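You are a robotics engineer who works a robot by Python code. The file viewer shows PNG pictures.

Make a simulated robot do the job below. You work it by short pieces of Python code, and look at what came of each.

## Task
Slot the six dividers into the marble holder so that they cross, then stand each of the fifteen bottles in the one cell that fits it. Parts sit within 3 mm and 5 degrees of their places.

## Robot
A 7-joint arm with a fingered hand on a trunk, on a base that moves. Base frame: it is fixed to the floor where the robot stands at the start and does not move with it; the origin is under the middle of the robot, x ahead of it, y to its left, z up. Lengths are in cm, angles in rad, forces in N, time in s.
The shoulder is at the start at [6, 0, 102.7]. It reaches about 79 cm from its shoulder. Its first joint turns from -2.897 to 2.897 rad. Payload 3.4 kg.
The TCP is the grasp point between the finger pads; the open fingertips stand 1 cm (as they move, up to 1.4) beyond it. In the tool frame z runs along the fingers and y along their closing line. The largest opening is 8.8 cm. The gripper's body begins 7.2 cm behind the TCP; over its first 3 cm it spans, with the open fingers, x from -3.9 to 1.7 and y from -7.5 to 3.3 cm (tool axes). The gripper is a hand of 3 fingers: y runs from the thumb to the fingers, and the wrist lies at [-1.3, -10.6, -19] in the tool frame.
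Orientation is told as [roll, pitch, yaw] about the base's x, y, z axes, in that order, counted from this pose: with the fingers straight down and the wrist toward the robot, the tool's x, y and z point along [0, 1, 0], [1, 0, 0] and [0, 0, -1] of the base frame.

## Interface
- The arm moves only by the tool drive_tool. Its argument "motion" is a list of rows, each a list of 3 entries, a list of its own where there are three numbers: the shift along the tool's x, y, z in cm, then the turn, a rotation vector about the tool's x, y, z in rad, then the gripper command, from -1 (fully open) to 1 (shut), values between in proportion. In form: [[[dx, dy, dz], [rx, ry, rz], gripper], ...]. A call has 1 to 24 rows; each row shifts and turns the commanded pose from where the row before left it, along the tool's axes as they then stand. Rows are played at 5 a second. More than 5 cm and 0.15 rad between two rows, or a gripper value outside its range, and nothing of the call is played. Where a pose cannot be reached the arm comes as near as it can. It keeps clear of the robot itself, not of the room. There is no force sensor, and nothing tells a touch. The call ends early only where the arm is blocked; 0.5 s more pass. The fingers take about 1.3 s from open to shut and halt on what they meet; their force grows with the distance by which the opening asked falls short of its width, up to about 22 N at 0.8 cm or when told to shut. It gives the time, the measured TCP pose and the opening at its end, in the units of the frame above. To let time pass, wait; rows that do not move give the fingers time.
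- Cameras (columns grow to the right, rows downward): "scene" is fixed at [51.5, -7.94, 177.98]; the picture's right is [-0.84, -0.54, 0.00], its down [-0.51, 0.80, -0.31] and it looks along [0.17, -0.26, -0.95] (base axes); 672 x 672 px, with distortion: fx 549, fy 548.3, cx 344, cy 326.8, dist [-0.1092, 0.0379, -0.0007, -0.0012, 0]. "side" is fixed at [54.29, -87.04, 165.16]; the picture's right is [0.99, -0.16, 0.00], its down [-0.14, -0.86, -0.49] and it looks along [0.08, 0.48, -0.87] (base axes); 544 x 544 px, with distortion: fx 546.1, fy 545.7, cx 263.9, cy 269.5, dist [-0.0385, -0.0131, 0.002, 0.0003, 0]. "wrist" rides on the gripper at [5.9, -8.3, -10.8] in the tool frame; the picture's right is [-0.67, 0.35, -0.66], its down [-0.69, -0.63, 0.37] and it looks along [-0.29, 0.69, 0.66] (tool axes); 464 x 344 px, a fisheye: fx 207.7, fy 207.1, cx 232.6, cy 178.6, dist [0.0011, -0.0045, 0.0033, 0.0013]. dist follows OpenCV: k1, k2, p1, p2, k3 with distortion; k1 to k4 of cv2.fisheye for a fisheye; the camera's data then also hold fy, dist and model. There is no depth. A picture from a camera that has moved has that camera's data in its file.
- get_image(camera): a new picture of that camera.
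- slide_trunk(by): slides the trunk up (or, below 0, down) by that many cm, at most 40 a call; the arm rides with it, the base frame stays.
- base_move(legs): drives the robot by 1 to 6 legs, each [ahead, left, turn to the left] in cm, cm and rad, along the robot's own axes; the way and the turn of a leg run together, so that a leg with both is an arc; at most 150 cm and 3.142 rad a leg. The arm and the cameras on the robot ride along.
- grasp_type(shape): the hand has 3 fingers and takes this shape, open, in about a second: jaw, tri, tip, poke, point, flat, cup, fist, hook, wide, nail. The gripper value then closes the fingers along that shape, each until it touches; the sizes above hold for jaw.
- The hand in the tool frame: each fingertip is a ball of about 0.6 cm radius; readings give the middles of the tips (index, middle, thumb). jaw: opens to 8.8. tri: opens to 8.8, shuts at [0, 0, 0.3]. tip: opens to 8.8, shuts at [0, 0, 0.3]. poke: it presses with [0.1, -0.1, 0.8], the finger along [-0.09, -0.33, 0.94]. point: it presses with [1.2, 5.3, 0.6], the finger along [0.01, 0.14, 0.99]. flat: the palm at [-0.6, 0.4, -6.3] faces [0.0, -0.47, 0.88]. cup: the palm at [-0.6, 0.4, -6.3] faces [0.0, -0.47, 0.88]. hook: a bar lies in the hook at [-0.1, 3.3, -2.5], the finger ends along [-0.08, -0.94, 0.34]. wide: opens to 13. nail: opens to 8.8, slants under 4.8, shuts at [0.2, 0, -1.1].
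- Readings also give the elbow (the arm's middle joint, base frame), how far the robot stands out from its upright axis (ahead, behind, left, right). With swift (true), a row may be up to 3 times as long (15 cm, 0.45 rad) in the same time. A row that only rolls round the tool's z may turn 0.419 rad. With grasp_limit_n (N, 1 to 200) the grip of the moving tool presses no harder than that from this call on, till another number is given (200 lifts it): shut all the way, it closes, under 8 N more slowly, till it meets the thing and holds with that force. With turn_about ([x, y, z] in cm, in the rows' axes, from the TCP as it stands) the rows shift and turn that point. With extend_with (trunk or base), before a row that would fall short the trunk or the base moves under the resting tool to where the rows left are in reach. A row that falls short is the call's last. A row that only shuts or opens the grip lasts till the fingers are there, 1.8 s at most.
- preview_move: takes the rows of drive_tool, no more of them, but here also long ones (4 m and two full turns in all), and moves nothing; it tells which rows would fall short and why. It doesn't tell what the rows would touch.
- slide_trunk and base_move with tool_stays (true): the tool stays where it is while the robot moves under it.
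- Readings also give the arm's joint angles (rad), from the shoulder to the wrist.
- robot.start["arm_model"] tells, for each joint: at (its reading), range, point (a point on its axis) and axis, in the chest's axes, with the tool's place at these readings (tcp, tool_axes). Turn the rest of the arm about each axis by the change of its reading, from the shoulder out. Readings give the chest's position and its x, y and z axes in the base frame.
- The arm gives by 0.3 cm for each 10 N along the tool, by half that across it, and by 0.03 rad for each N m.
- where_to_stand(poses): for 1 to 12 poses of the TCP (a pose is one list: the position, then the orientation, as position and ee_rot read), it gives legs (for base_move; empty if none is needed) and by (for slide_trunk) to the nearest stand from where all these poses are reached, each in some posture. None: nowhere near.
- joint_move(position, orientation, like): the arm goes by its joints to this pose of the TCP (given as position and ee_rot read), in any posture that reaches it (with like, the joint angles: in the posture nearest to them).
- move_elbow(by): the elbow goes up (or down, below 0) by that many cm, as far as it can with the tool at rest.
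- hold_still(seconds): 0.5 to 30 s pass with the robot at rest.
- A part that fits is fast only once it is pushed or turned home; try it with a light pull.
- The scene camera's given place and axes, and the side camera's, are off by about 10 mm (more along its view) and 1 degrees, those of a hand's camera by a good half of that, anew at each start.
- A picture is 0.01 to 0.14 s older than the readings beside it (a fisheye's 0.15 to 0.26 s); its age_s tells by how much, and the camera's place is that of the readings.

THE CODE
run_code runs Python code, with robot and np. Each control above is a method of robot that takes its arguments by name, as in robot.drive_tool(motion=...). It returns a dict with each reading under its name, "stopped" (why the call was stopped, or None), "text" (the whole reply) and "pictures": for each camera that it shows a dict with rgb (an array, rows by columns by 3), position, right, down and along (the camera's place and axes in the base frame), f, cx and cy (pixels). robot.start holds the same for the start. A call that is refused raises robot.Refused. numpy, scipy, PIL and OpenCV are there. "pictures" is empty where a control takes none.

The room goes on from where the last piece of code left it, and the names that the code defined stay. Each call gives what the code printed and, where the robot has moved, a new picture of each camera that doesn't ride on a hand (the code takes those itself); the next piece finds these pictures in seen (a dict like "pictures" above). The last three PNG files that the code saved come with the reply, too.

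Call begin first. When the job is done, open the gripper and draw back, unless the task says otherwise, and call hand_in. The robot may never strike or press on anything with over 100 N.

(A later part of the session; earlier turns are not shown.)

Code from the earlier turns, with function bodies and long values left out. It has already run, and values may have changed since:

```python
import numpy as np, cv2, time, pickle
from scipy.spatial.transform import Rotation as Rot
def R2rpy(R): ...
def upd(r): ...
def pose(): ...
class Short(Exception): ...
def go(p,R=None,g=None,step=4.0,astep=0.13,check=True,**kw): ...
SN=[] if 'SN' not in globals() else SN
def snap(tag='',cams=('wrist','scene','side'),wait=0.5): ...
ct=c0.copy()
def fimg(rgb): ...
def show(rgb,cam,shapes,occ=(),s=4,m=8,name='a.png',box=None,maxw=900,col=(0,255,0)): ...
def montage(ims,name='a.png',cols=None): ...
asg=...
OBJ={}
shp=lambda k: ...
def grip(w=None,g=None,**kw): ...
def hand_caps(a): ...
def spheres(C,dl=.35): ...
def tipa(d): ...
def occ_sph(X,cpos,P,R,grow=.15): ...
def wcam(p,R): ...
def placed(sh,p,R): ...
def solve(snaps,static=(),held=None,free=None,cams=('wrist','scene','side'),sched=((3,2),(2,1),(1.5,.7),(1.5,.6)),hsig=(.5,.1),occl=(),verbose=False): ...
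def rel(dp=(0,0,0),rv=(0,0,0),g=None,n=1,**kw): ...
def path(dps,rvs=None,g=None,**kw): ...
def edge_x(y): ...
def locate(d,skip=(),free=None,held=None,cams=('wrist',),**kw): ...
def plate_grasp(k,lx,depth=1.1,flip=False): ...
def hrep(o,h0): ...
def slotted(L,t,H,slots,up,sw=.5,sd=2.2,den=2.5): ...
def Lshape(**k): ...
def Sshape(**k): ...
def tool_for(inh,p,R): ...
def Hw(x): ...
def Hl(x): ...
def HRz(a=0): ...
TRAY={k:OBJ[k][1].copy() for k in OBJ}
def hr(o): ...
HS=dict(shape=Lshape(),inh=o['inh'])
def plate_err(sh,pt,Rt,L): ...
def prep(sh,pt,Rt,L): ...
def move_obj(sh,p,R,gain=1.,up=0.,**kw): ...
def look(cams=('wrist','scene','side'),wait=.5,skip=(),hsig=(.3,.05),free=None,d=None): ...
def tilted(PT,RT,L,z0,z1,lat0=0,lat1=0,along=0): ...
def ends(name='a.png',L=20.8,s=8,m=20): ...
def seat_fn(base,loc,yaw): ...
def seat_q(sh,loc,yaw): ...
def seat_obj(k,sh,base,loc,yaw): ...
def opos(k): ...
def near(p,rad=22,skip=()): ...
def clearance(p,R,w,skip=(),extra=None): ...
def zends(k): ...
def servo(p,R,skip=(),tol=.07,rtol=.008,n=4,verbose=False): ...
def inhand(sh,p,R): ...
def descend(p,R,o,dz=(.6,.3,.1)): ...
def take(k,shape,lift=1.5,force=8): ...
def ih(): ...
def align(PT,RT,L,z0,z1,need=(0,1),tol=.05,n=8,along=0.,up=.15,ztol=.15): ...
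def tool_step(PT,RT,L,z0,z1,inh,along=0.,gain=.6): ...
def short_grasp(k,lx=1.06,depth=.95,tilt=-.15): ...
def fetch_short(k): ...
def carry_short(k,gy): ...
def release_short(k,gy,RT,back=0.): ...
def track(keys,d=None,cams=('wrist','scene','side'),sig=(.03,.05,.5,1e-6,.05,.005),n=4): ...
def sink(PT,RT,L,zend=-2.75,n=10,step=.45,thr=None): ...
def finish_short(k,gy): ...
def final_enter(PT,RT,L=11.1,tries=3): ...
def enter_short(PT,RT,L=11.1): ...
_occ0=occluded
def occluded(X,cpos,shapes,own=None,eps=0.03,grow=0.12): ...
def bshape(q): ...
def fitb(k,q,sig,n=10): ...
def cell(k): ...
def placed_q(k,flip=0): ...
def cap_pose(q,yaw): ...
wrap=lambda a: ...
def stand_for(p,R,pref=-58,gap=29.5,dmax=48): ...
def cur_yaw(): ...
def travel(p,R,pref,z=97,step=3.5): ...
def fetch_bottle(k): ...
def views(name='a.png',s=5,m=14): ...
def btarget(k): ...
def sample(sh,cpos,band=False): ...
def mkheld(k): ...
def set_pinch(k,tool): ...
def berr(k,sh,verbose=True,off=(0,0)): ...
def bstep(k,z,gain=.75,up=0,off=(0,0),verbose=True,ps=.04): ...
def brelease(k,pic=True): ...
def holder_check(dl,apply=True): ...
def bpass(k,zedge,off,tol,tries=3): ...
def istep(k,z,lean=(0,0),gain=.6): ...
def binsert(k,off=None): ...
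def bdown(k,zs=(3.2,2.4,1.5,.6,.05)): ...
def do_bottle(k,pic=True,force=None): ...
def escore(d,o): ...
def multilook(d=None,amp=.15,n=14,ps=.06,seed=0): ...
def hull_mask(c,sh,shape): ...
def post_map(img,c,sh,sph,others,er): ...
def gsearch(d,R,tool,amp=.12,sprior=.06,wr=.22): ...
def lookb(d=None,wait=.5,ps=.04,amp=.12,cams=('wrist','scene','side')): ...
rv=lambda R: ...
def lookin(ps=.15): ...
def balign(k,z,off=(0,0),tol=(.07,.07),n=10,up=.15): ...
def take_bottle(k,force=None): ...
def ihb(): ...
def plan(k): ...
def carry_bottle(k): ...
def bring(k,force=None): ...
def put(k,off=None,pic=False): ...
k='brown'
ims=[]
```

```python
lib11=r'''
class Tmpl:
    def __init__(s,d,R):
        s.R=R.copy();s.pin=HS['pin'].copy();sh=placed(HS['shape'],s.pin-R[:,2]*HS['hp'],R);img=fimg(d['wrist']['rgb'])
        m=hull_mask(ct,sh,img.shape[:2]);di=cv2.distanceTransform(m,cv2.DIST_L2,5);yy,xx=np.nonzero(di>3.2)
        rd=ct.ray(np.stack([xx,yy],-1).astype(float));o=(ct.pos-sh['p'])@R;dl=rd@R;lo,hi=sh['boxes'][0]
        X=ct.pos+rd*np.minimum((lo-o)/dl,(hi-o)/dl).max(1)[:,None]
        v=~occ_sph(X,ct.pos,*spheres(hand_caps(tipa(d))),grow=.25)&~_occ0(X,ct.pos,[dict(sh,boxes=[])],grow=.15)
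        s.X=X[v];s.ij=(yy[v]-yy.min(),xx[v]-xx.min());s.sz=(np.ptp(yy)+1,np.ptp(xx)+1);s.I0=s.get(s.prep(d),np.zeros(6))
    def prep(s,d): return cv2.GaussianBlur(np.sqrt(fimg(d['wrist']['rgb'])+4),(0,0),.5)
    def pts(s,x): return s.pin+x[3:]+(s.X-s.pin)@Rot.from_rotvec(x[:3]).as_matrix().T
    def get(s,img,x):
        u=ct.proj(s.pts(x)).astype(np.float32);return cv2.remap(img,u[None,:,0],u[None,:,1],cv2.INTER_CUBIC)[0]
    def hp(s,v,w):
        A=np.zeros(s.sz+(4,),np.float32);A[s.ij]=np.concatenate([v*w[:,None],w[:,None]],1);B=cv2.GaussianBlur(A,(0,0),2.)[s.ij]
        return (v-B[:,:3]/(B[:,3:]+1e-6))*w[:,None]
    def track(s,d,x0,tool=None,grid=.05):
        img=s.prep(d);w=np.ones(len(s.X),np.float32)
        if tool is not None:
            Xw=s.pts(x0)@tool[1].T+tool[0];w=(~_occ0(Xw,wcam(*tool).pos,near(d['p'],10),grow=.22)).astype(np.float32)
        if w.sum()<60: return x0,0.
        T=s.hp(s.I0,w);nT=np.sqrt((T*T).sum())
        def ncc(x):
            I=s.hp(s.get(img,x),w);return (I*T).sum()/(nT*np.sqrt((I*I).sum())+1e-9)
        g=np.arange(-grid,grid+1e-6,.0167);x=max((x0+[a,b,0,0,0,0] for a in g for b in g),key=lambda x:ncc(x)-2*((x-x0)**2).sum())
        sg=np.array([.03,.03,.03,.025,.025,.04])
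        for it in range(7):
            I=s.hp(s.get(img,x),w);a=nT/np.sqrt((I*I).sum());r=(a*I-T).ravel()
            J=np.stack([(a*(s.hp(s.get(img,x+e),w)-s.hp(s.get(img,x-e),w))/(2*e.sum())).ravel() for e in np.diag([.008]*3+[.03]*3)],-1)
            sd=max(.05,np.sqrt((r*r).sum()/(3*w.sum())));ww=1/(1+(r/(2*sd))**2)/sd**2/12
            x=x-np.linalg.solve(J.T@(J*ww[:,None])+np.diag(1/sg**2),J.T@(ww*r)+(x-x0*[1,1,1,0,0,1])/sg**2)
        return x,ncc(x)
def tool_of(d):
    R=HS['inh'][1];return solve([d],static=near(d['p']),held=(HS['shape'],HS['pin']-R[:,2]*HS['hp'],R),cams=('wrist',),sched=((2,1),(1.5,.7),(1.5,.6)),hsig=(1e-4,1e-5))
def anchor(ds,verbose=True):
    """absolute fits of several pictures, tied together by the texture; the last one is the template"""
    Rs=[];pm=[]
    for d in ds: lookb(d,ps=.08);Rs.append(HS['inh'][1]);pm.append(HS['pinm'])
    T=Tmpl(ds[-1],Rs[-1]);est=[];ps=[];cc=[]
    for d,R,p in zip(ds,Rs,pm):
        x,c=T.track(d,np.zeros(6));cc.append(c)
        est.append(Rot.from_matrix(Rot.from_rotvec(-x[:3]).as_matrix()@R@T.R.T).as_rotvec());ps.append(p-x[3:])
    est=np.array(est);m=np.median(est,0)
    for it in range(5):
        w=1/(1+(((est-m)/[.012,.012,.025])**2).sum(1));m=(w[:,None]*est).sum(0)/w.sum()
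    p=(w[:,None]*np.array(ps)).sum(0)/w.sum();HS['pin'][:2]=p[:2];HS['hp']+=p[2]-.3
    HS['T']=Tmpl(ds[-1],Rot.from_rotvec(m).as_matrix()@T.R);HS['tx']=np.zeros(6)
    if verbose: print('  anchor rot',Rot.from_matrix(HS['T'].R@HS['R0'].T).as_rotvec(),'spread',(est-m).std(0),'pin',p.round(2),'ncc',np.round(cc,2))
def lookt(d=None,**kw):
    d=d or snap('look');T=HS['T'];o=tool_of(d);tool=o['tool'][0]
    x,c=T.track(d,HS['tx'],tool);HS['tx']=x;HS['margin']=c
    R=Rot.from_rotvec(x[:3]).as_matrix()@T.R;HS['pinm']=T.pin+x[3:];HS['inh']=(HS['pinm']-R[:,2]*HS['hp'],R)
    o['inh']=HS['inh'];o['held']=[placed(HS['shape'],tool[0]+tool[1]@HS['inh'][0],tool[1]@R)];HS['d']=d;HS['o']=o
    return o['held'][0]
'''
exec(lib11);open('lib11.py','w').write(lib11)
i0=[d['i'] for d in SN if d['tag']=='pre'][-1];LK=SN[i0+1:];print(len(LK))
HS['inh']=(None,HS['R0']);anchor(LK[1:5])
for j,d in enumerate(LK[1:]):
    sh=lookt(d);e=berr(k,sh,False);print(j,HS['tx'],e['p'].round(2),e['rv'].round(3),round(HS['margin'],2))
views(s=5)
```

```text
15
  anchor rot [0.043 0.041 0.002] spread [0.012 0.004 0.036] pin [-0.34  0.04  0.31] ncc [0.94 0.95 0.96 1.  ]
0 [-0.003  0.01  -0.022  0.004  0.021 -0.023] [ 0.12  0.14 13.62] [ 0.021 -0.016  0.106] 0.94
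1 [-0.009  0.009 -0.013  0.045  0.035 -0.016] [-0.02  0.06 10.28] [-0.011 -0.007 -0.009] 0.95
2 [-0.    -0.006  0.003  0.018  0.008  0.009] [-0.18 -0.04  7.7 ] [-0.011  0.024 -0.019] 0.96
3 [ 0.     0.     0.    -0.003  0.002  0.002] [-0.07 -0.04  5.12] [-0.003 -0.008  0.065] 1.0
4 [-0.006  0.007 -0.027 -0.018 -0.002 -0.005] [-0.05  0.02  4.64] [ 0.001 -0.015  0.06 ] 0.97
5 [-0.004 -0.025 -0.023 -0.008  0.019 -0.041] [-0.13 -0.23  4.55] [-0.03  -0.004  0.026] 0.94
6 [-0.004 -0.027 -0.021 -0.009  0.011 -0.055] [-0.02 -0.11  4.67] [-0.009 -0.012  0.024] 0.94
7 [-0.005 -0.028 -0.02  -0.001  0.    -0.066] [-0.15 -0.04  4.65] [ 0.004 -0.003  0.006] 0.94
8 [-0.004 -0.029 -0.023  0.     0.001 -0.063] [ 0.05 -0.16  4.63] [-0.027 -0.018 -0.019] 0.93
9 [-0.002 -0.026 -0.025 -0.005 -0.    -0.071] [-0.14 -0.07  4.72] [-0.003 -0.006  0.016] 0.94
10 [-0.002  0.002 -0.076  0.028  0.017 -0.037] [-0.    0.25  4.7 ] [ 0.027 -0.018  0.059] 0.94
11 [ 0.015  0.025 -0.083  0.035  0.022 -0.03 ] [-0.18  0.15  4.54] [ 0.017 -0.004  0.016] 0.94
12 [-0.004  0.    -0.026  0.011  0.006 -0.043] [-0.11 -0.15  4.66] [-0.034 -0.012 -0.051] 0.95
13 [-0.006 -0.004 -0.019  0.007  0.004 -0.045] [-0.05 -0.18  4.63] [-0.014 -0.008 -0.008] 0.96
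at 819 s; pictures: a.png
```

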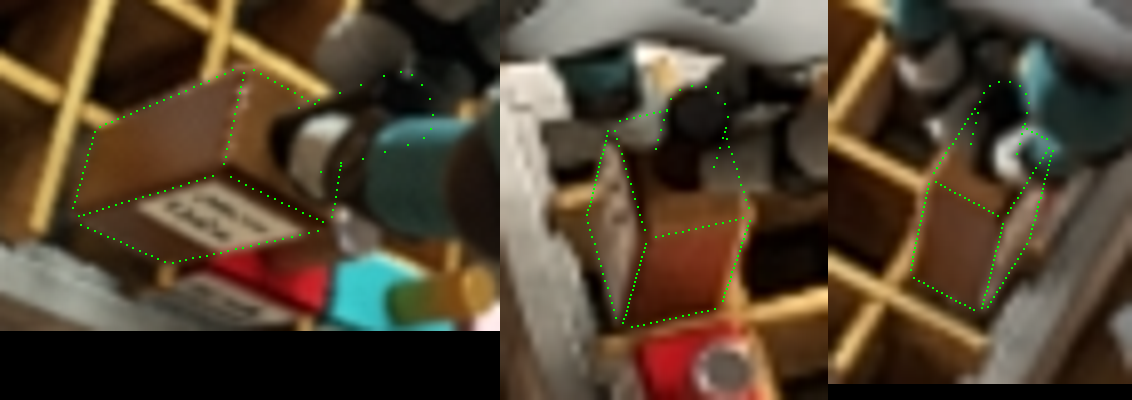

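```python
def bstep(k,z,gain=.75,up=0,off=(0,0),verbose=True,ps=.04,lk=None):
    c,Rt=btarget(k);move_obj(HS['o']['held'][0],c+HRz()@[off[0],off[1],z],Rt,gain=gain,up=up);sh=(lk or lookt)(ps=ps);return berr(k,sh,verbose,off)
def lookin(ps=.15): return lookt()
def balign(k,z,off=(0,0),tol=(.07,.07),n=14,up=.15):
    e=berr(k,HS['o']['held'][0],False,off)
    for i in range(n):
        if (e['cxy']<np.array(tol)+.004*i).all() and np.abs(e['rv'][:2]).max()<.035 and -.1<e['p'][2]-z<.2:
            print('  aligned after',i,'ncc %.2f'%HS['margin'],end='');return berr(k,HS['o']['held'][0],True,off)
        e=bstep(k,z,gain=.85 if e['corner']>.15 else .65,up=up if abs(e['p'][2]-z)<.4 and e['corner']<.18 else 0,off=off,verbose=False)
    berr(k,HS['o']['held'][0],2,off);raise Short('not aligned')
def istep(k,z,lean=(0,0),gain=.6):
    c,Rt=btarget(k);tp,tR=HS['o']['tool'][0]
    Rb=Rot.from_rotvec(HRz()@[lean[1]/HS['hp'],-lean[0]/HS['hp'],0]).as_matrix()@Rt
    rv=Rot.from_matrix(Rb@HS['Rgood'].T@tR.T).as_rotvec()*.8;D=Rot.from_rotvec(rv).as_matrix()
    pin=tp+tR@HS['pin'];dp=c+[0,0,z+HS['hp']]-pin;dp[:2]*=gain;dp+=D@(tp-pin)-(tp-pin);n=int(abs(dp[2])/.5)+1
    path([dp/n]*n,[rv/n]*n);sh=lookin();e=berr(k,sh,False);tp,tR=HS['o']['tool'][0];pin=HRz().T@(tp+tR@HS['pin']-c)
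    zb=e['top'][2]-HS['hp'];print('  z %.2f: hand %.2f %.2f %.2f foot %.2f %.2f %.2f ncc %.2f'%(z,pin[0],pin[1],pin[2]-HS['hp'],*e['p'],HS['margin']))
    HS['e']=e;return max(zb,pin[2]-HS['hp'])<z+.22
def bvec(k):
    col,row=asg[k][:2];return np.array([{0:1,1:0,2:-1}[col],{0:1,4:-1}.get(row,0)],float)
def binsert(k,off=None,tries=3):
    b=bvec(k)
    for t in range(tries):
        e0=balign(k,4.55,.12*b+(0 if off is None else np.array(off)),np.where(b!=0,.13,.07));HS['Rgood']=HS['inh'][1].copy()
        rel((0,0,3.85-e0['p'][2]));sh=lookt();e=berr(k,sh,False);print('  entered',e['p'].round(2),e['rv'].round(2),'slip %.2f'%HS['tx'][5])
        if e['p'][2]<4.02: return bdown(k)
        print('  caught');rel((0,0,4.7-e['p'][2]+.25));sh=lookt()
    return False
def bdown(k):
    b=bvec(k)
    if b.any():
        for t in range(4):
            if not istep(k,3.1,-(.1+.08*t)*b): return False
            if (HS['e']['p'][:2]*b<.06).all(): break
        if not istep(k,2.4,-(.1+.08*t)*b): print('  blocked at rim');return False
    else:
        if not istep(k,2.9): return False
    for z in(1.5,.6,-.05):
        if not istep(k,z): print('  blocked');return False
    return True
def carry_bottle(k):
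    c,Rt=btarget(k);p,R=pose();go(p+[0,0,4],R,step=2)
    pt,Rtool=tool_for(HS['inh'],c+[0,0,12],Rt)
    travel(pt,Rtool,pt[1]+2,step=3,z=max(97,pt[2]));sh=lookb(ps=.1);ihb();ds=[HS['d']]
    assert HS['d']['r']['grip_width']>.1 and abs(HS['pinm'][2]-.3)<.4
    go(*tool_for(HS['inh'],c+[0,0,11.8],Rt),step=2);sh=lookb(ps=.1);ds.append(HS['d'])
    e=bstep(k,10.2,gain=.9,ps=.1,lk=lookb,verbose=False);ds.append(HS['d'])
    e=bstep(k,8.8,gain=.8,ps=.1,lk=lookb,verbose=False);ds.append(HS['d'])
    e=bstep(k,7.5,gain=.8,ps=.1,lk=lookb,verbose=False);ds.append(HS['d'])
    anchor(ds);sh=lookt(ds[-1]);e=berr(k,sh)
    for i in range(3):
        if e['corner']>.25: e=bstep(k,7.5,gain=.8)
    assert e['corner']<.35,e
    e=bstep(k,5.2,gain=.8)
sh=lookt()
if put('brown'): bring('rose')
```

```text
aligned after 3 ncc 0.95  p -0.16  0.05  4.64 rot  0.000  0.011  0.004 cor 0.05 slip -0.07 
  entered [-0.15  0.    3.75] [-0.01  0.01  0.  ] slip -0.06
  z 3.10: hand -0.09 0.03 3.19 foot -0.02 -0.06 3.25 ncc 0.93
  z 2.40: hand -0.06 -0.02 2.36 foot -0.01 -0.05 2.36 ncc 0.92
  z 1.50: hand 0.03 -0.01 1.40 foot -0.01 -0.06 1.41 ncc 0.87
  z 0.60: hand 0.02 0.02 0.69 foot -0.04 -0.10 0.70 ncc 0.88
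  z -0.05: hand -0.06 0.02 0.06 foot -0.05 -0.07 0.07 ncc 0.84
holder moved [-0.006 -0.006 -0.001]
brown off its place by [-0.066 -0.018 -0.026 -0.095] (91, 0.24)
rose place yaw 0.1 pick yaw -0.66 (1.17, 'brown') (1.0, 'purple')
  servo 1 [ 0.005 -0.024  0.017] [-0.001  0.002  0.001]
  at cap [ 0.011 -0.011  0.079] [-0.002  0.002  0.002] bottle offset [ 0.014 -0.037  0.018]
  pinch [-0.19  0.11  0.26] rot [ 0.036  0.005 -0.043] margin 1.8 w 0.62
  pinch [-0.22  0.15  0.38] rot [ 0.045  0.034 -0.026] margin 3.4 w 0.5
  anchor rot [ 0.037  0.034 -0.041] spread [0.008 0.007 0.012] pin [-0.23  0.13  0.38] ncc [0.98 0.97 0.99 0.99 1.  ]
  p  0.02  0.09  7.50 rot  0.008  0.010 -0.014 cor 0.10 slip -0.00 
  p  0.01  0.10  5.09 rot  0.010  0.004 -0.003 cor 0.10 slip -0.01
at 863 s; pictures: scene, side, b.png
```

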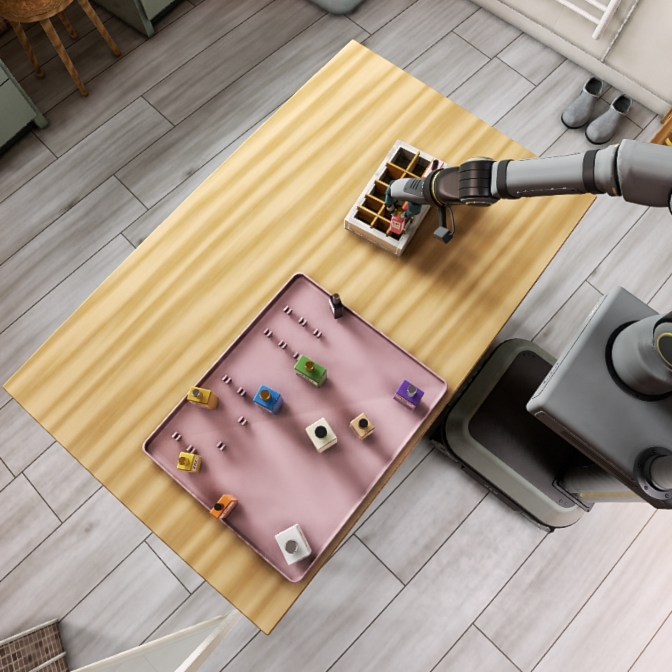

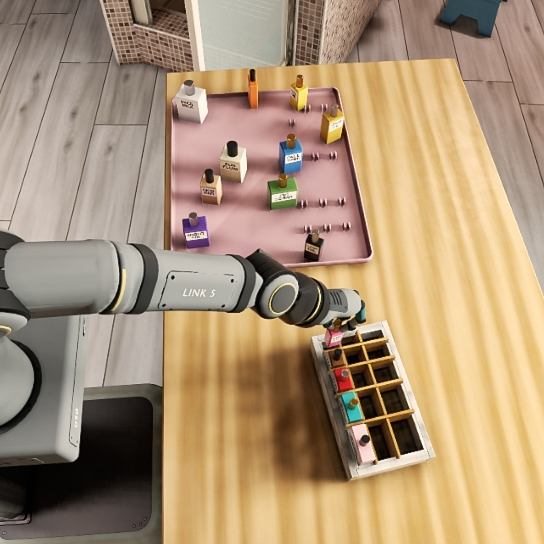

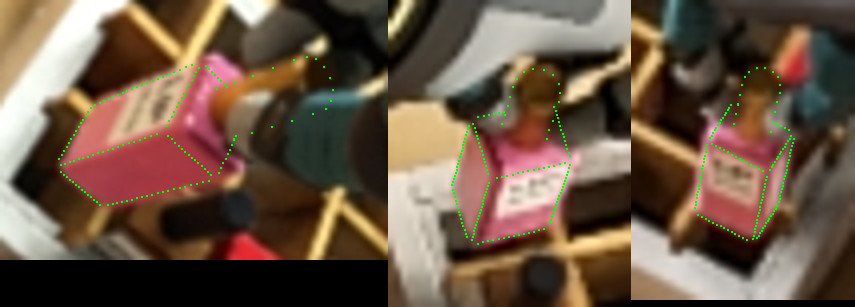

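```python
for kk,hb in(('green',5.8),('blue',6.5)):
    q=OBJ[kk][1].copy();q[5]=hb;q,s_=fitb(kk,q,[.1,.1,.05,1e-6,1e-6,.03,.05,.1,1e-6],n=12);print(kk,q-OBJ[kk][1],s_);OBJ[kk][1]=q;TRAY[kk]=q.copy()
TRAY['rose'][5]=4.9
if put('rose'): bring('green')
```

```text
green [-0.003 -0.012 -0.     0.     0.     0.246  0.     0.039  0.   ] (656, 0.28)
blue [-0.003 -0.007 -0.001  0.     0.     0.439 -0.008  0.008  0.   ] (538, 0.22)
  aligned after 1 ncc 0.99  p -0.10  0.06  4.70 rot  0.005 -0.002 -0.002 cor 0.06 slip -0.00 
  entered [0.05 0.08 3.69] [ 0.01 -0.01  0.01] slip 0.01
  z 3.10: hand 0.00 -0.03 3.16 foot 0.03 0.06 3.16 ncc 0.95
  z 3.10: hand 0.04 0.00 3.13 foot 0.10 0.00 3.12 ncc 0.93
  z 2.40: hand -0.03 0.05 2.43 foot 0.06 0.01 2.43 ncc 0.93
  z 1.50: hand -0.04 -0.02 1.48 foot 0.05 0.03 1.46 ncc 0.90
  z 0.60: hand 0.01 -0.01 0.57 foot 0.08 0.02 0.54 ncc 0.87
  z -0.05: hand -0.03 0.03 -0.06 foot 0.13 -0.02 -0.11 ncc 0.89
holder moved [-0.006 -0.002 -0.001]
rose off its place by [-0.009  0.092  0.036  0.228] (103, 0.41)
green place yaw -0.6 pick yaw 0.96 (0.91, 'pink') (4.18, 'blue')
  servo 1 [ 0.042  0.003 -0.101] [-0.005  0.001  0.001]
  at cap [ 0.03  -0.015 -0.084] [-0.005 -0.001  0.001] bottle offset [ 0.109  0.04  -0.007]
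  pinch [-0.29  0.08  0.3 ] rot [-0.002  0.004 -0.036] margin 15.5 w 1.09
  pinch [-0.38  0.1   0.3 ] rot [-0.     0.021 -0.101] margin 16.9 w 1.09
  anchor rot [ 0.014  0.021 -0.082] spread [0.008 0.006 0.008] pin [-0.35  0.15  0.36] ncc [0.95 0.95 0.95 0.99 1.  ]
  p -0.09  0.11  7.61 rot  0.004  0.007  0.006 cor 0.12 slip -0.00 
  p -0.07  0.03  5.22 rot  0.007  0.010  0.020 cor 0.12 slip -0.01
at 909 s; pictures: scene, side, b.png
```

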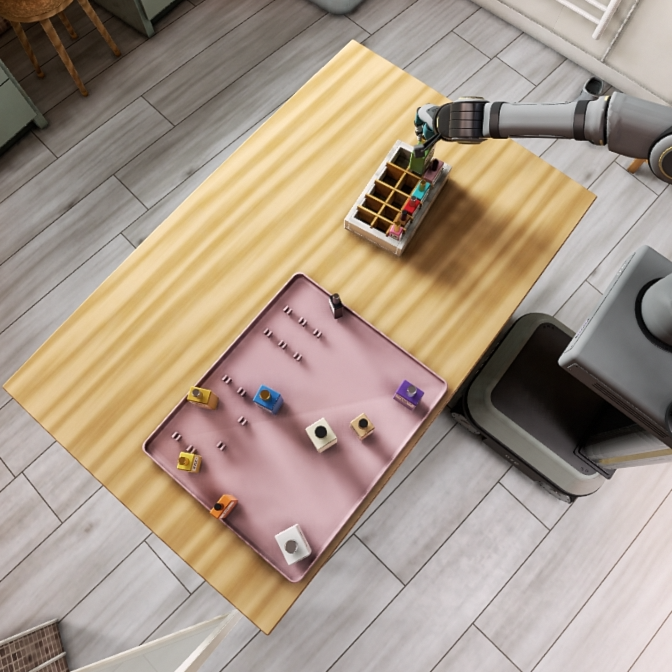

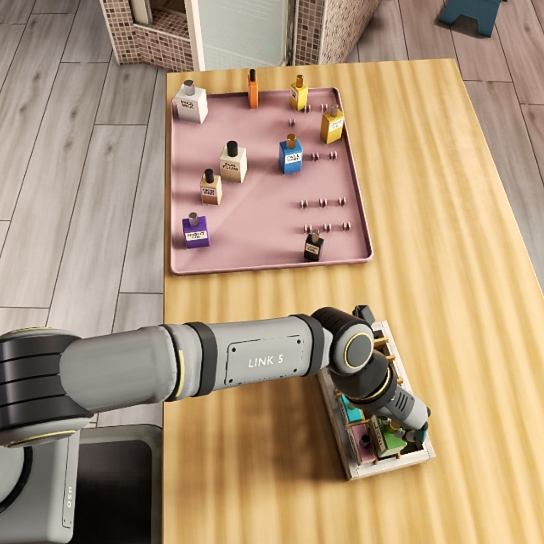

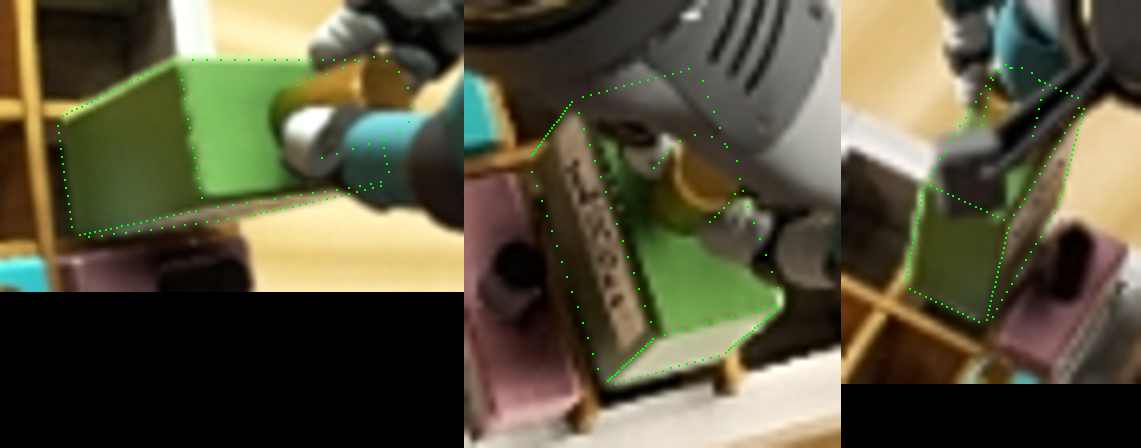

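```python
if put('green'): bring('purple')
```

```text
aligned after 3 ncc 0.88  p  0.06 -0.01  4.50 rot -0.002 -0.003 -0.008 cor 0.13 slip 0.00 
  entered [ 0.08 -0.03  3.86] [ 0.   -0.02 -0.  ] slip 0.01
  z 3.10: hand -0.00 -0.01 3.09 foot -0.16 -0.26 3.12 ncc 0.73
  z 3.10: hand 0.02 -0.08 3.09 foot -0.14 -0.46 3.13 ncc 0.76
  z 3.10: hand 0.04 -0.02 3.12 foot -0.16 -0.49 3.17 ncc 0.75
  z 3.10: hand -0.03 0.00 3.13 foot -0.21 -0.42 3.16 ncc 0.77
  z 2.40: hand -0.04 0.02 2.39 foot -0.23 -0.49 2.41 ncc 0.76
  z 1.50: hand -0.05 0.02 1.41 foot -0.27 -0.81 1.44 ncc 0.69
  z 0.60: hand 0.05 -0.04 0.67 foot -0.28 -0.89 0.71 ncc 0.71
  z -0.05: hand 0.01 0.08 -0.01 foot -0.30 -0.67 0.00 ncc 0.68
holder moved [-0.003 -0.004 -0.   ]
green off its place by [0.067 0.082 0.013 0.019] (98, 0.29)
purple place yaw -0.6 pick yaw 0.91 (0.99, 'teal') (6.23, 'tan')
  servo 3 [-0.079 -0.021  0.056] [ 0.004 -0.    -0.   ]
  at cap [ 0.012 -0.042 -0.102] [-0.004 -0.006  0.   ] bottle offset [-0.02  -0.042  0.008]
  pinch [-0.17  0.13  0.18] rot [-0.01   0.021  0.069] margin 15.6 w 1.08
  pinch [-0.2   0.25  0.4 ] rot [-0.013  0.047  0.043] margin 11.5 w 1.15
  anchor rot [-0.042  0.06   0.061] spread [0.003 0.006 0.006] pin [-0.23  0.2   0.43] ncc [0.93 0.96 0.98 0.99 1.  ]
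  p  0.07 -0.02  7.37 rot  0.001 -0.004  0.008 cor 0.09 slip -0.00 
  p  0.07 -0.05  5.20 rot -0.016 -0.003  0.013 cor 0.10 slip 0.01
at 961 s; pictures: scene, side, b.png
```

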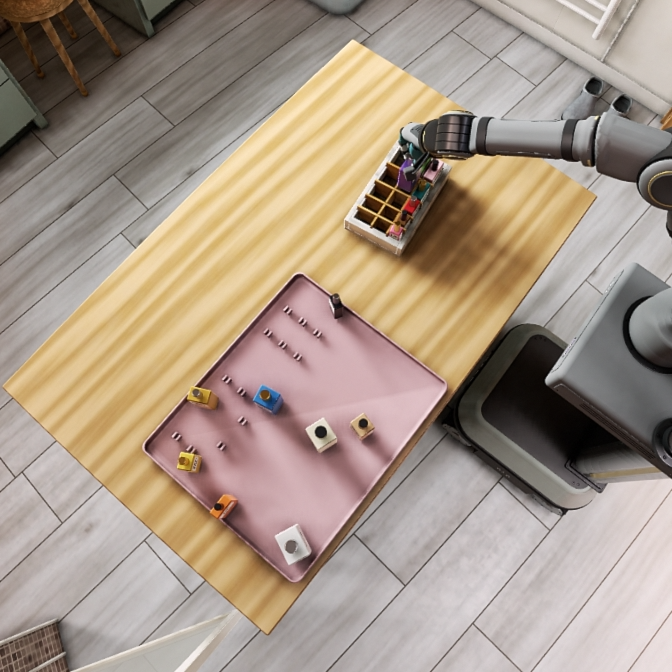

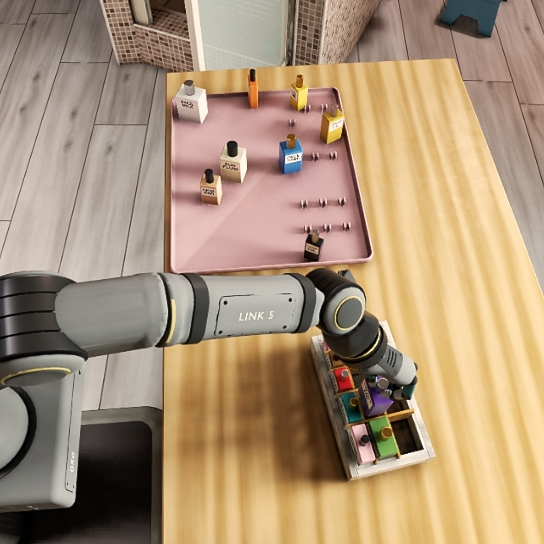

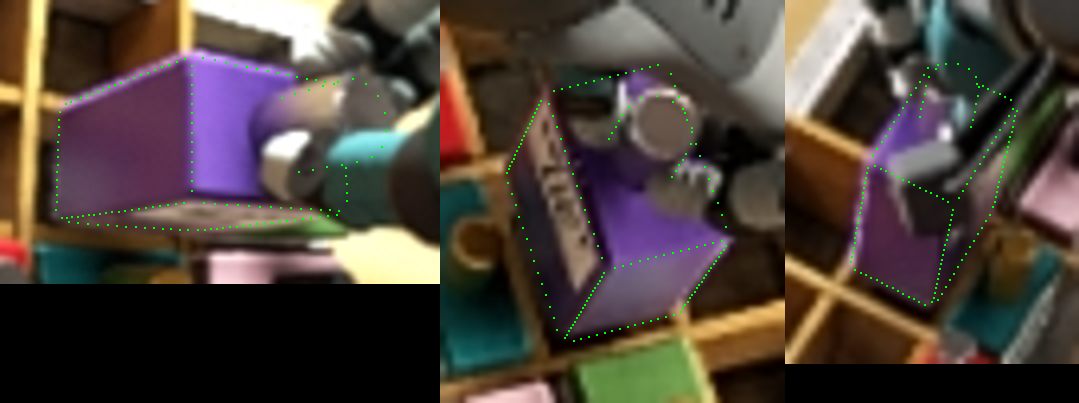

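```python
if put('purple',off=(-.02,0)): bring('yellow')
```

```text
aligned after 2 ncc 0.90  p  0.05 -0.06  4.58 rot -0.006 -0.006 -0.000 cor 0.07 slip 0.02 
  entered [ 0.21 -0.22  3.87] [-0.03 -0.04  0.02] slip 0.04
  z 2.90: hand -0.01 -0.01 2.93 foot 0.25 -0.32 2.90 ncc 0.77
  z 1.50: hand -0.02 -0.05 1.52 foot 0.08 -0.50 1.49 ncc 0.76
  z 0.60: hand -0.02 0.14 0.66 foot 0.05 -0.66 0.64 ncc 0.71
  z -0.05: hand 0.12 0.03 -0.11 foot 0.05 -0.53 -0.16 ncc 0.75
holder moved [-0.006 -0.007 -0.001]
purple off its place by [ 0.102  0.038  0.031 -0.078] (96, 0.34)
yellow place yaw -0.8 pick yaw 1.13 (0.94, 'rose') (7.66, 'orange')
  servo 1 [-0.048  0.026  0.024] [ 0.003 -0.001  0.002]
  at cap [-0.068  0.01   0.007] [ 0.002 -0.002  0.002] bottle offset [-0.07   0.023  0.024]
  pinch [-0.28  0.16  0.36] rot [0.027 0.019 0.076] margin 6.1 w 0.73
  pinch [-0.26  0.11  0.48] rot [-0.003  0.04  -0.089] margin 5.6 w 0.57
  anchor rot [ 0.     0.076 -0.088] spread [0.012 0.005 0.018] pin [-0.28  0.13  0.43] ncc [0.9  0.95 0.95 0.95 1.  ]
  p  0.23  0.02  7.51 rot  0.007 -0.031  0.002 cor 0.23 slip -0.00 
  p -0.00  0.05  5.16 rot  0.004 -0.009  0.001 cor 0.05 slip -0.00
at 1011 s; pictures: scene, side, b.png
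```

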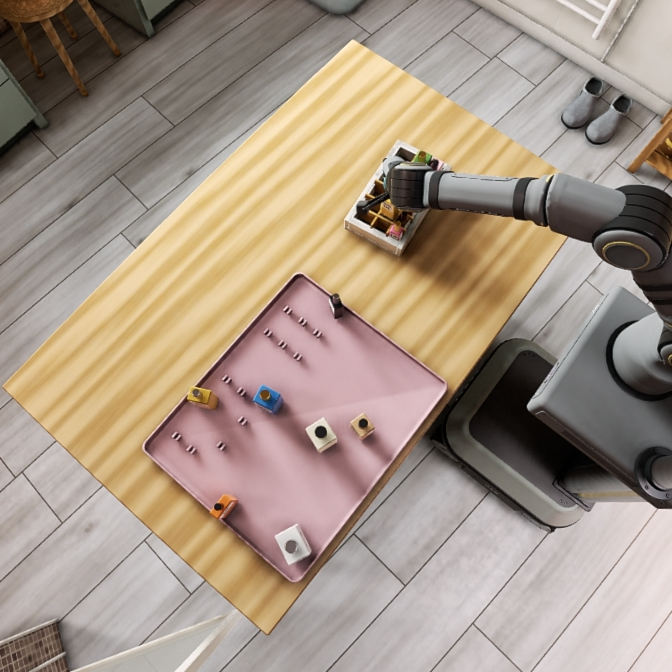

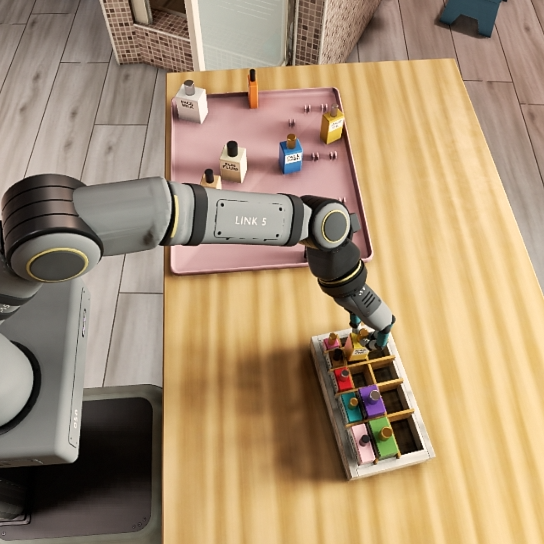

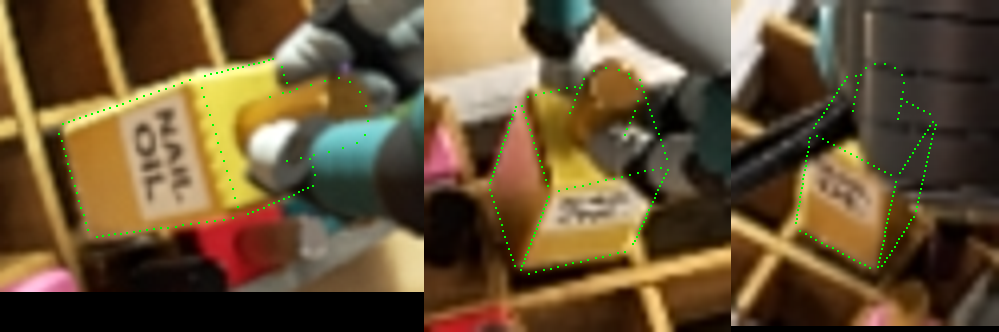

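```python
if put('yellow'): bring('tan')
```

```text
aligned after 3 ncc 0.99  p  0.06  0.02  4.47 rot -0.002 -0.003  0.001 cor 0.06 slip -0.01 
  entered [ 0.1  -0.03  3.97] [-0.   -0.02 -0.01] slip 0.01
  z 2.90: hand -0.00 -0.03 2.75 foot 0.10 -0.06 2.72 ncc 0.92
  z 1.50: hand -0.08 0.03 1.49 foot 0.08 -0.03 1.47 ncc 0.94
  z 0.60: hand 0.01 0.05 0.66 foot 0.06 -0.10 0.63 ncc 0.95
  z -0.05: hand 0.06 -0.02 -0.07 foot 0.00 -0.11 -0.09 ncc 0.95
holder moved [-0.009 -0.006  0.   ]
yellow off its place by [ 0.115  0.039  0.012 -0.01 ] (93, 0.34)
tan place yaw -0.6 pick yaw 0.53 (0.89, 'red') (2.47, 'cream')
  servo 1 [ 0.046  0.036 -0.003] [-0.002 -0.001  0.001]
  at cap [ 0.011  0.004 -0.039] [-0.001 -0.     0.002] bottle offset [ 0.095 -0.011  0.053]
  pinch [-0.23  0.04  0.26] rot [-0.008 -0.002 -0.087] margin 11.9 w 0.74
  pinch [-0.27  0.16  0.37] rot [ 0.012 -0.021 -0.097] margin 5.0 w 0.83
  anchor rot [-0.02  -0.005 -0.184] spread [0.003 0.007 0.013] pin [-0.29  0.11  0.4 ] ncc [0.94 0.9  0.93 0.99 1.  ]
  p  0.10 -0.19  7.42 rot -0.018 -0.003 -0.001 cor 0.19 slip -0.00 
  p -0.11 -0.10  5.21 rot -0.019  0.002 -0.003 cor 0.11 slip -0.01
at 1054 s; pictures: scene, side, b.png
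```

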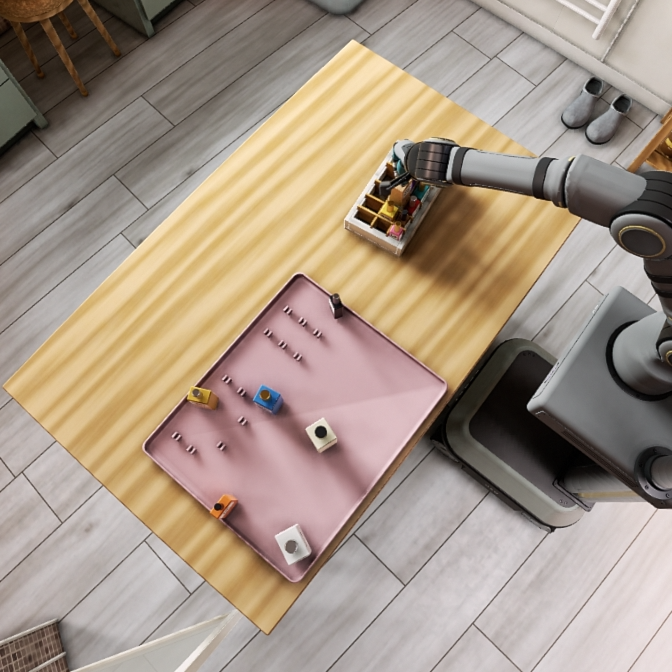

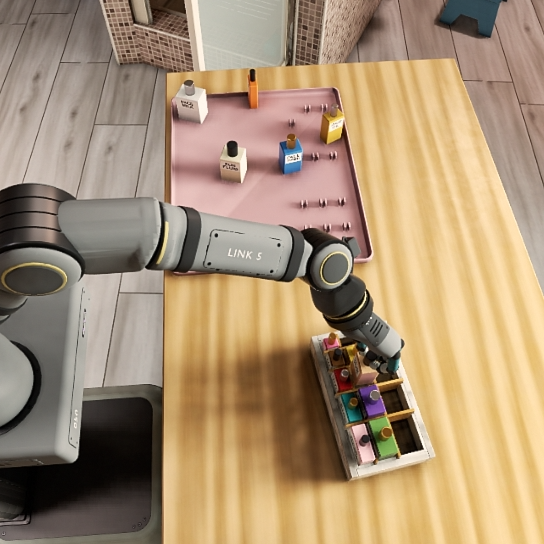

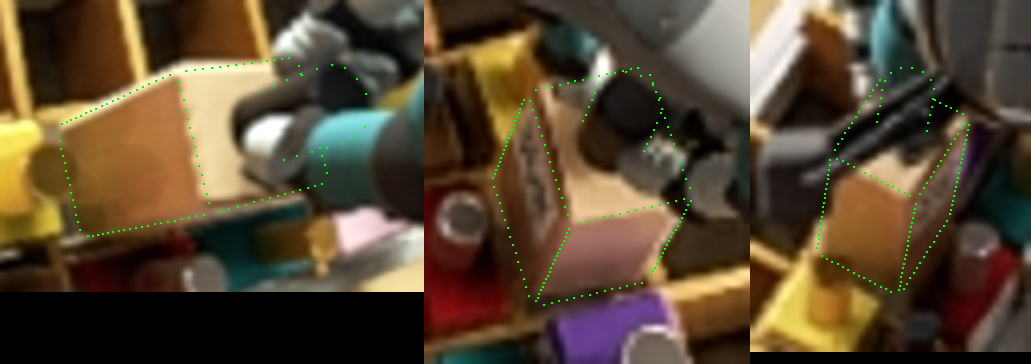

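```python
if put('tan'): bring('black')
```

```text
aligned after 2 ncc 0.96  p  0.07 -0.02  4.58 rot -0.006  0.000  0.001 cor 0.07 slip 0.01 
  entered [ 0.1  -0.09  3.88] [-0.01 -0.01  0.  ] slip -0.00
  z 2.90: hand 0.03 -0.05 2.77 foot 0.08 -0.06 2.83 ncc 0.85
  z 1.50: hand -0.00 0.03 1.60 foot 0.15 0.08 1.68 ncc 0.88
  z 0.60: hand 0.05 -0.01 0.54 foot 0.18 0.09 0.63 ncc 0.94
  z -0.05: hand -0.02 -0.01 -0.08 foot 0.12 0.03 0.03 ncc 0.95
holder moved [-0.008 -0.01   0.   ]
tan off its place by [ 0.032  0.006 -0.04  -0.048] (87, 0.3)
black place yaw -0.3 pick yaw -0.92 (0.52, 'rose') (11.86, 'blue')
  servo 3 [-0.027 -0.021  0.029] [ 0.002 -0.001  0.002]
  at cap [ 0.063  0.034 -0.022] [ 0.002 -0.001  0.001] bottle offset [-0.075 -0.017 -0.145]
  pinch [-0.2   0.14  0.32] rot [ 0.018 -0.033 -0.02 ] margin 1.5 w 0.22
  pinch [-0.26  0.14  0.44] rot [ 0.009 -0.036 -0.024] margin 1.3 w 0.27
  anchor rot [-0.022 -0.028  0.128] spread [0.006 0.005 0.017] pin [-0.25  0.17  0.35] ncc [0.94 0.94 0.94 0.95 1.  ]
  p  0.09 -0.06  7.60 rot  0.002 -0.018 -0.001 cor 0.09 slip -0.00 
  p  0.07 -0.05  5.15 rot -0.004 -0.010  0.010 cor 0.08 slip 0.02
at 1098 s; pictures: scene, side, b.png
```

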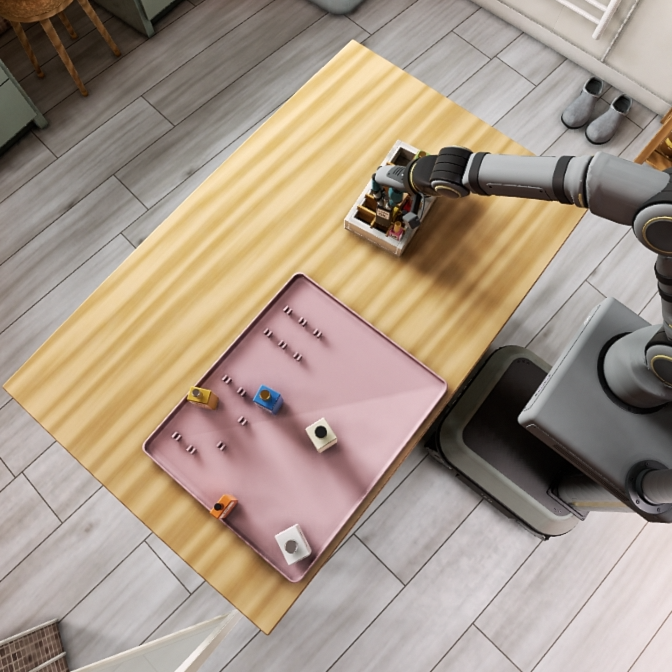

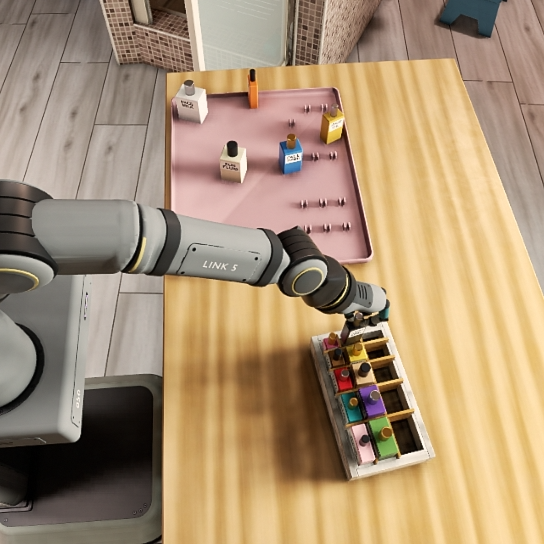

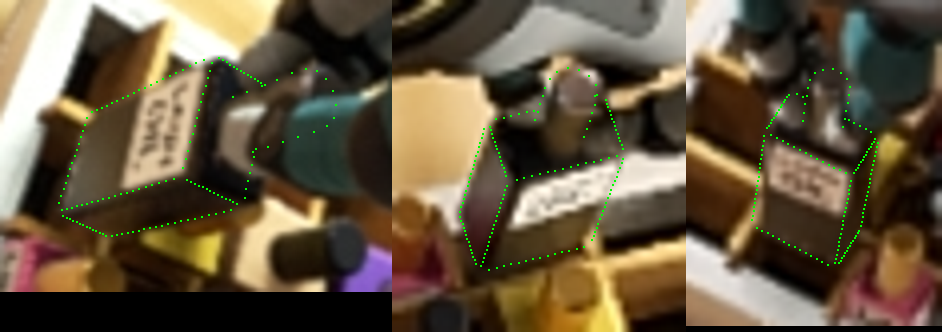

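```python
def final_clear(k):
    c,Rt=btarget(k);p,R=tool_for(HS['inh'],c,Rt);cl=clearance(p,R,2*TRAY[k][6]+.9);print('  final yaw %.2f'%R2rpy(R)[2],cl[:2]);return cl[0][0]
assert final_clear('black')>.15
if put('black'): bring('white');final_clear('white')
```

```text
final yaw -0.18 [(0.35, 'rose'), (0.87, 'yellow')]
  aligned after 2 ncc 0.96  p -0.05  0.19  4.61 rot  0.003  0.005  0.008 cor 0.08 slip -0.02 
  entered [0.02 0.15 3.83] [0. 0. 0.] slip -0.03
  z 3.10: hand 0.02 0.06 3.09 foot 0.01 0.09 3.13 ncc 0.95
  z 3.10: hand 0.04 0.06 3.14 foot 0.01 0.02 3.18 ncc 0.93
  z 2.40: hand -0.01 0.07 2.36 foot -0.08 0.06 2.40 ncc 0.94
  z 1.50: hand 0.02 0.07 1.57 foot 0.03 0.04 1.59 ncc 0.92
  z 0.60: hand -0.09 -0.02 0.59 foot -0.09 0.11 0.61 ncc 0.93
  z -0.05: hand 0.07 -0.05 0.00 foot -0.00 0.09 0.02 ncc 0.94
holder moved [-0.008 -0.008 -0.   ]
black off its place by [-0.061  0.127 -0.008 -0.213] (88, 0.32)
white place yaw -0.4 pick yaw 0.61 (1.0, 'green') (9.59, 'orange')
  servo 0 [ 0.077 -0.011 -0.163] [-0.005  0.003  0.005]
  at cap [-0.066  0.005  0.002] [-0.005  0.002  0.005] bottle offset [ 0.041  0.022 -0.011]
  pinch [-0.27  0.08  0.29] rot [0.008 0.025 0.054] margin 17.0 w 1.32
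  pinch [-0.23  0.13  0.32] rot [0.054 0.021 0.035] margin 23.5 w 1.13
  anchor rot [0.052 0.028 0.031] spread [0.008 0.007 0.012] pin [-0.25  0.13  0.38] ncc [0.97 0.96 0.92 0.92 1.  ]
  p -0.18 -0.05  7.44 rot -0.008  0.020 -0.028 cor 0.26 slip 0.00 
  p -0.09 -0.10  7.53 rot -0.009  0.008 -0.009 cor 0.12 slip 0.02 
  p -0.15  0.06  5.18 rot  0.002  0.004  0.001 cor 0.15 slip 0.04 
  final yaw -0.37 [(0.95, 'green'), (2.49, 'purple')]
at 1149 s; pictures: scene, side, b.png
```

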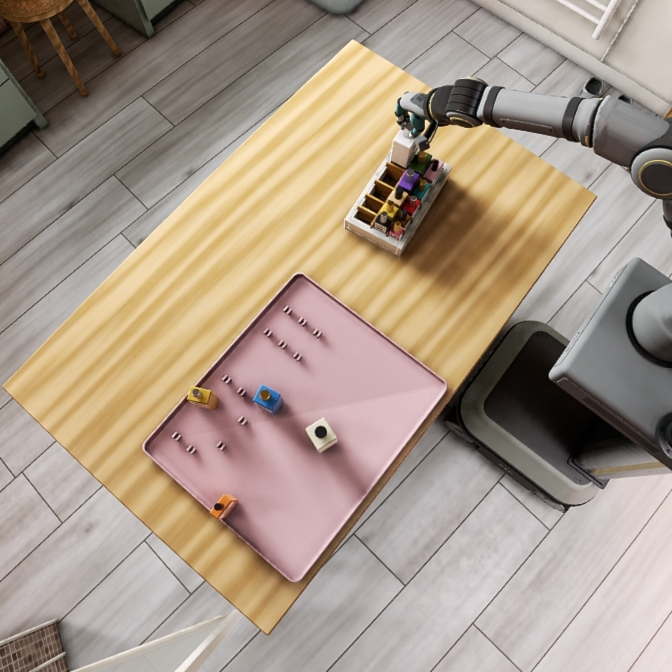

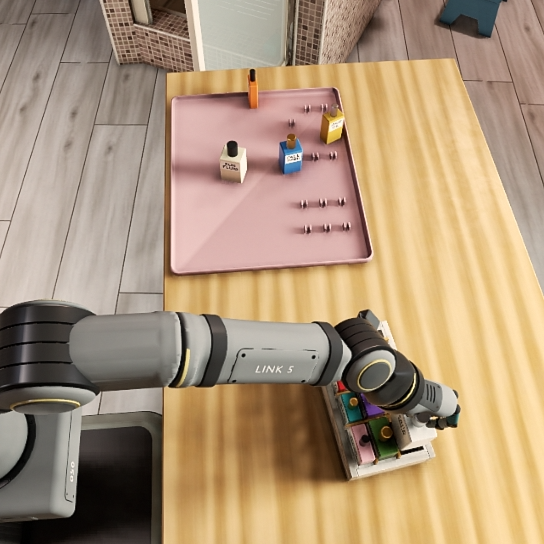

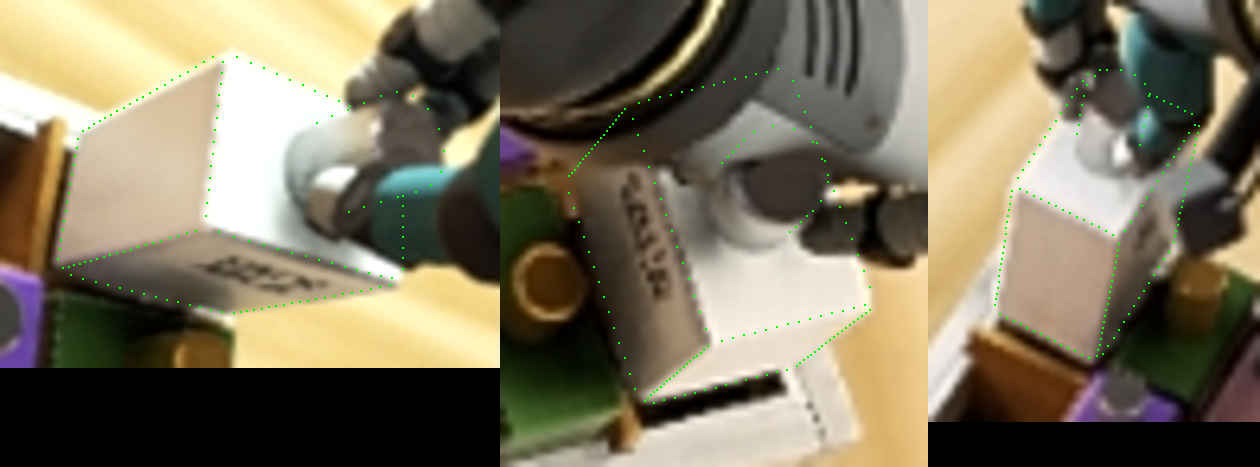

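```python
if put('white'): bring('cream');final_clear('cream')
```

```text
aligned after 2 ncc 0.88  p  0.13 -0.09  4.56 rot -0.002 -0.000  0.010 cor 0.05 slip -0.01 
  entered [ 0.27 -0.04  3.85] [ 0.   -0.    0.02] slip -0.01
  z 3.10: hand 0.09 -0.06 3.07 foot -0.02 -0.20 3.06 ncc 0.81
  z 3.10: hand 0.06 0.00 3.14 foot -0.01 -0.23 3.11 ncc 0.82
  z 3.10: hand -0.03 -0.01 3.14 foot -0.04 -0.27 3.10 ncc 0.83
  z 3.10: hand -0.01 -0.03 3.12 foot -0.04 -0.34 3.10 ncc 0.78
  z 2.40: hand 0.00 -0.04 2.37 foot -0.07 -0.34 2.33 ncc 0.76
  z 1.50: hand 0.05 -0.00 1.43 foot -0.04 -0.44 1.37 ncc 0.77
  z 0.60: hand 0.04 0.04 0.62 foot 0.13 -0.54 0.56 ncc 0.72
  z -0.05: hand 0.03 0.02 0.05 foot 0.18 -0.55 0.00 ncc 0.74
holder moved [-0.003 -0.004 -0.   ]
white off its place by [ 0.034 -0.05  -0.021 -0.045] (101, 0.41)
cream place yaw -0.4 pick yaw 0.71 (0.86, 'purple') (6.91, 'blue')
  servo 1 [-0.046 -0.027  0.135] [-0.001  0.002 -0.001]
  at cap [-0.037  0.046  0.025] [-0.     0.002  0.   ] bottle offset [-0.008  0.045 -0.04 ]
  pinch [-0.27 -0.02  0.21] rot [0.018 0.023 0.051] margin 11.1 w 1.44
  pinch [-0.34  0.04  0.34] rot [ 0.014  0.029 -0.017] margin 14.5 w 1.37
  anchor rot [0.041 0.015 0.027] spread [0.003 0.009 0.004] pin [-0.31  0.11  0.37] ncc [0.87 0.84 0.86 0.86 1.  ]
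  p -0.03 -0.15  7.51 rot -0.016  0.012  0.018 cor 0.19 slip -0.00 
  p -0.01  0.00  5.20 rot -0.003  0.000  0.002 cor 0.01 slip 0.00 
  final yaw -0.37 [(0.85, 'purple'), (1.53, 'white')]
at 1198 s; pictures: scene, side, b.png
```

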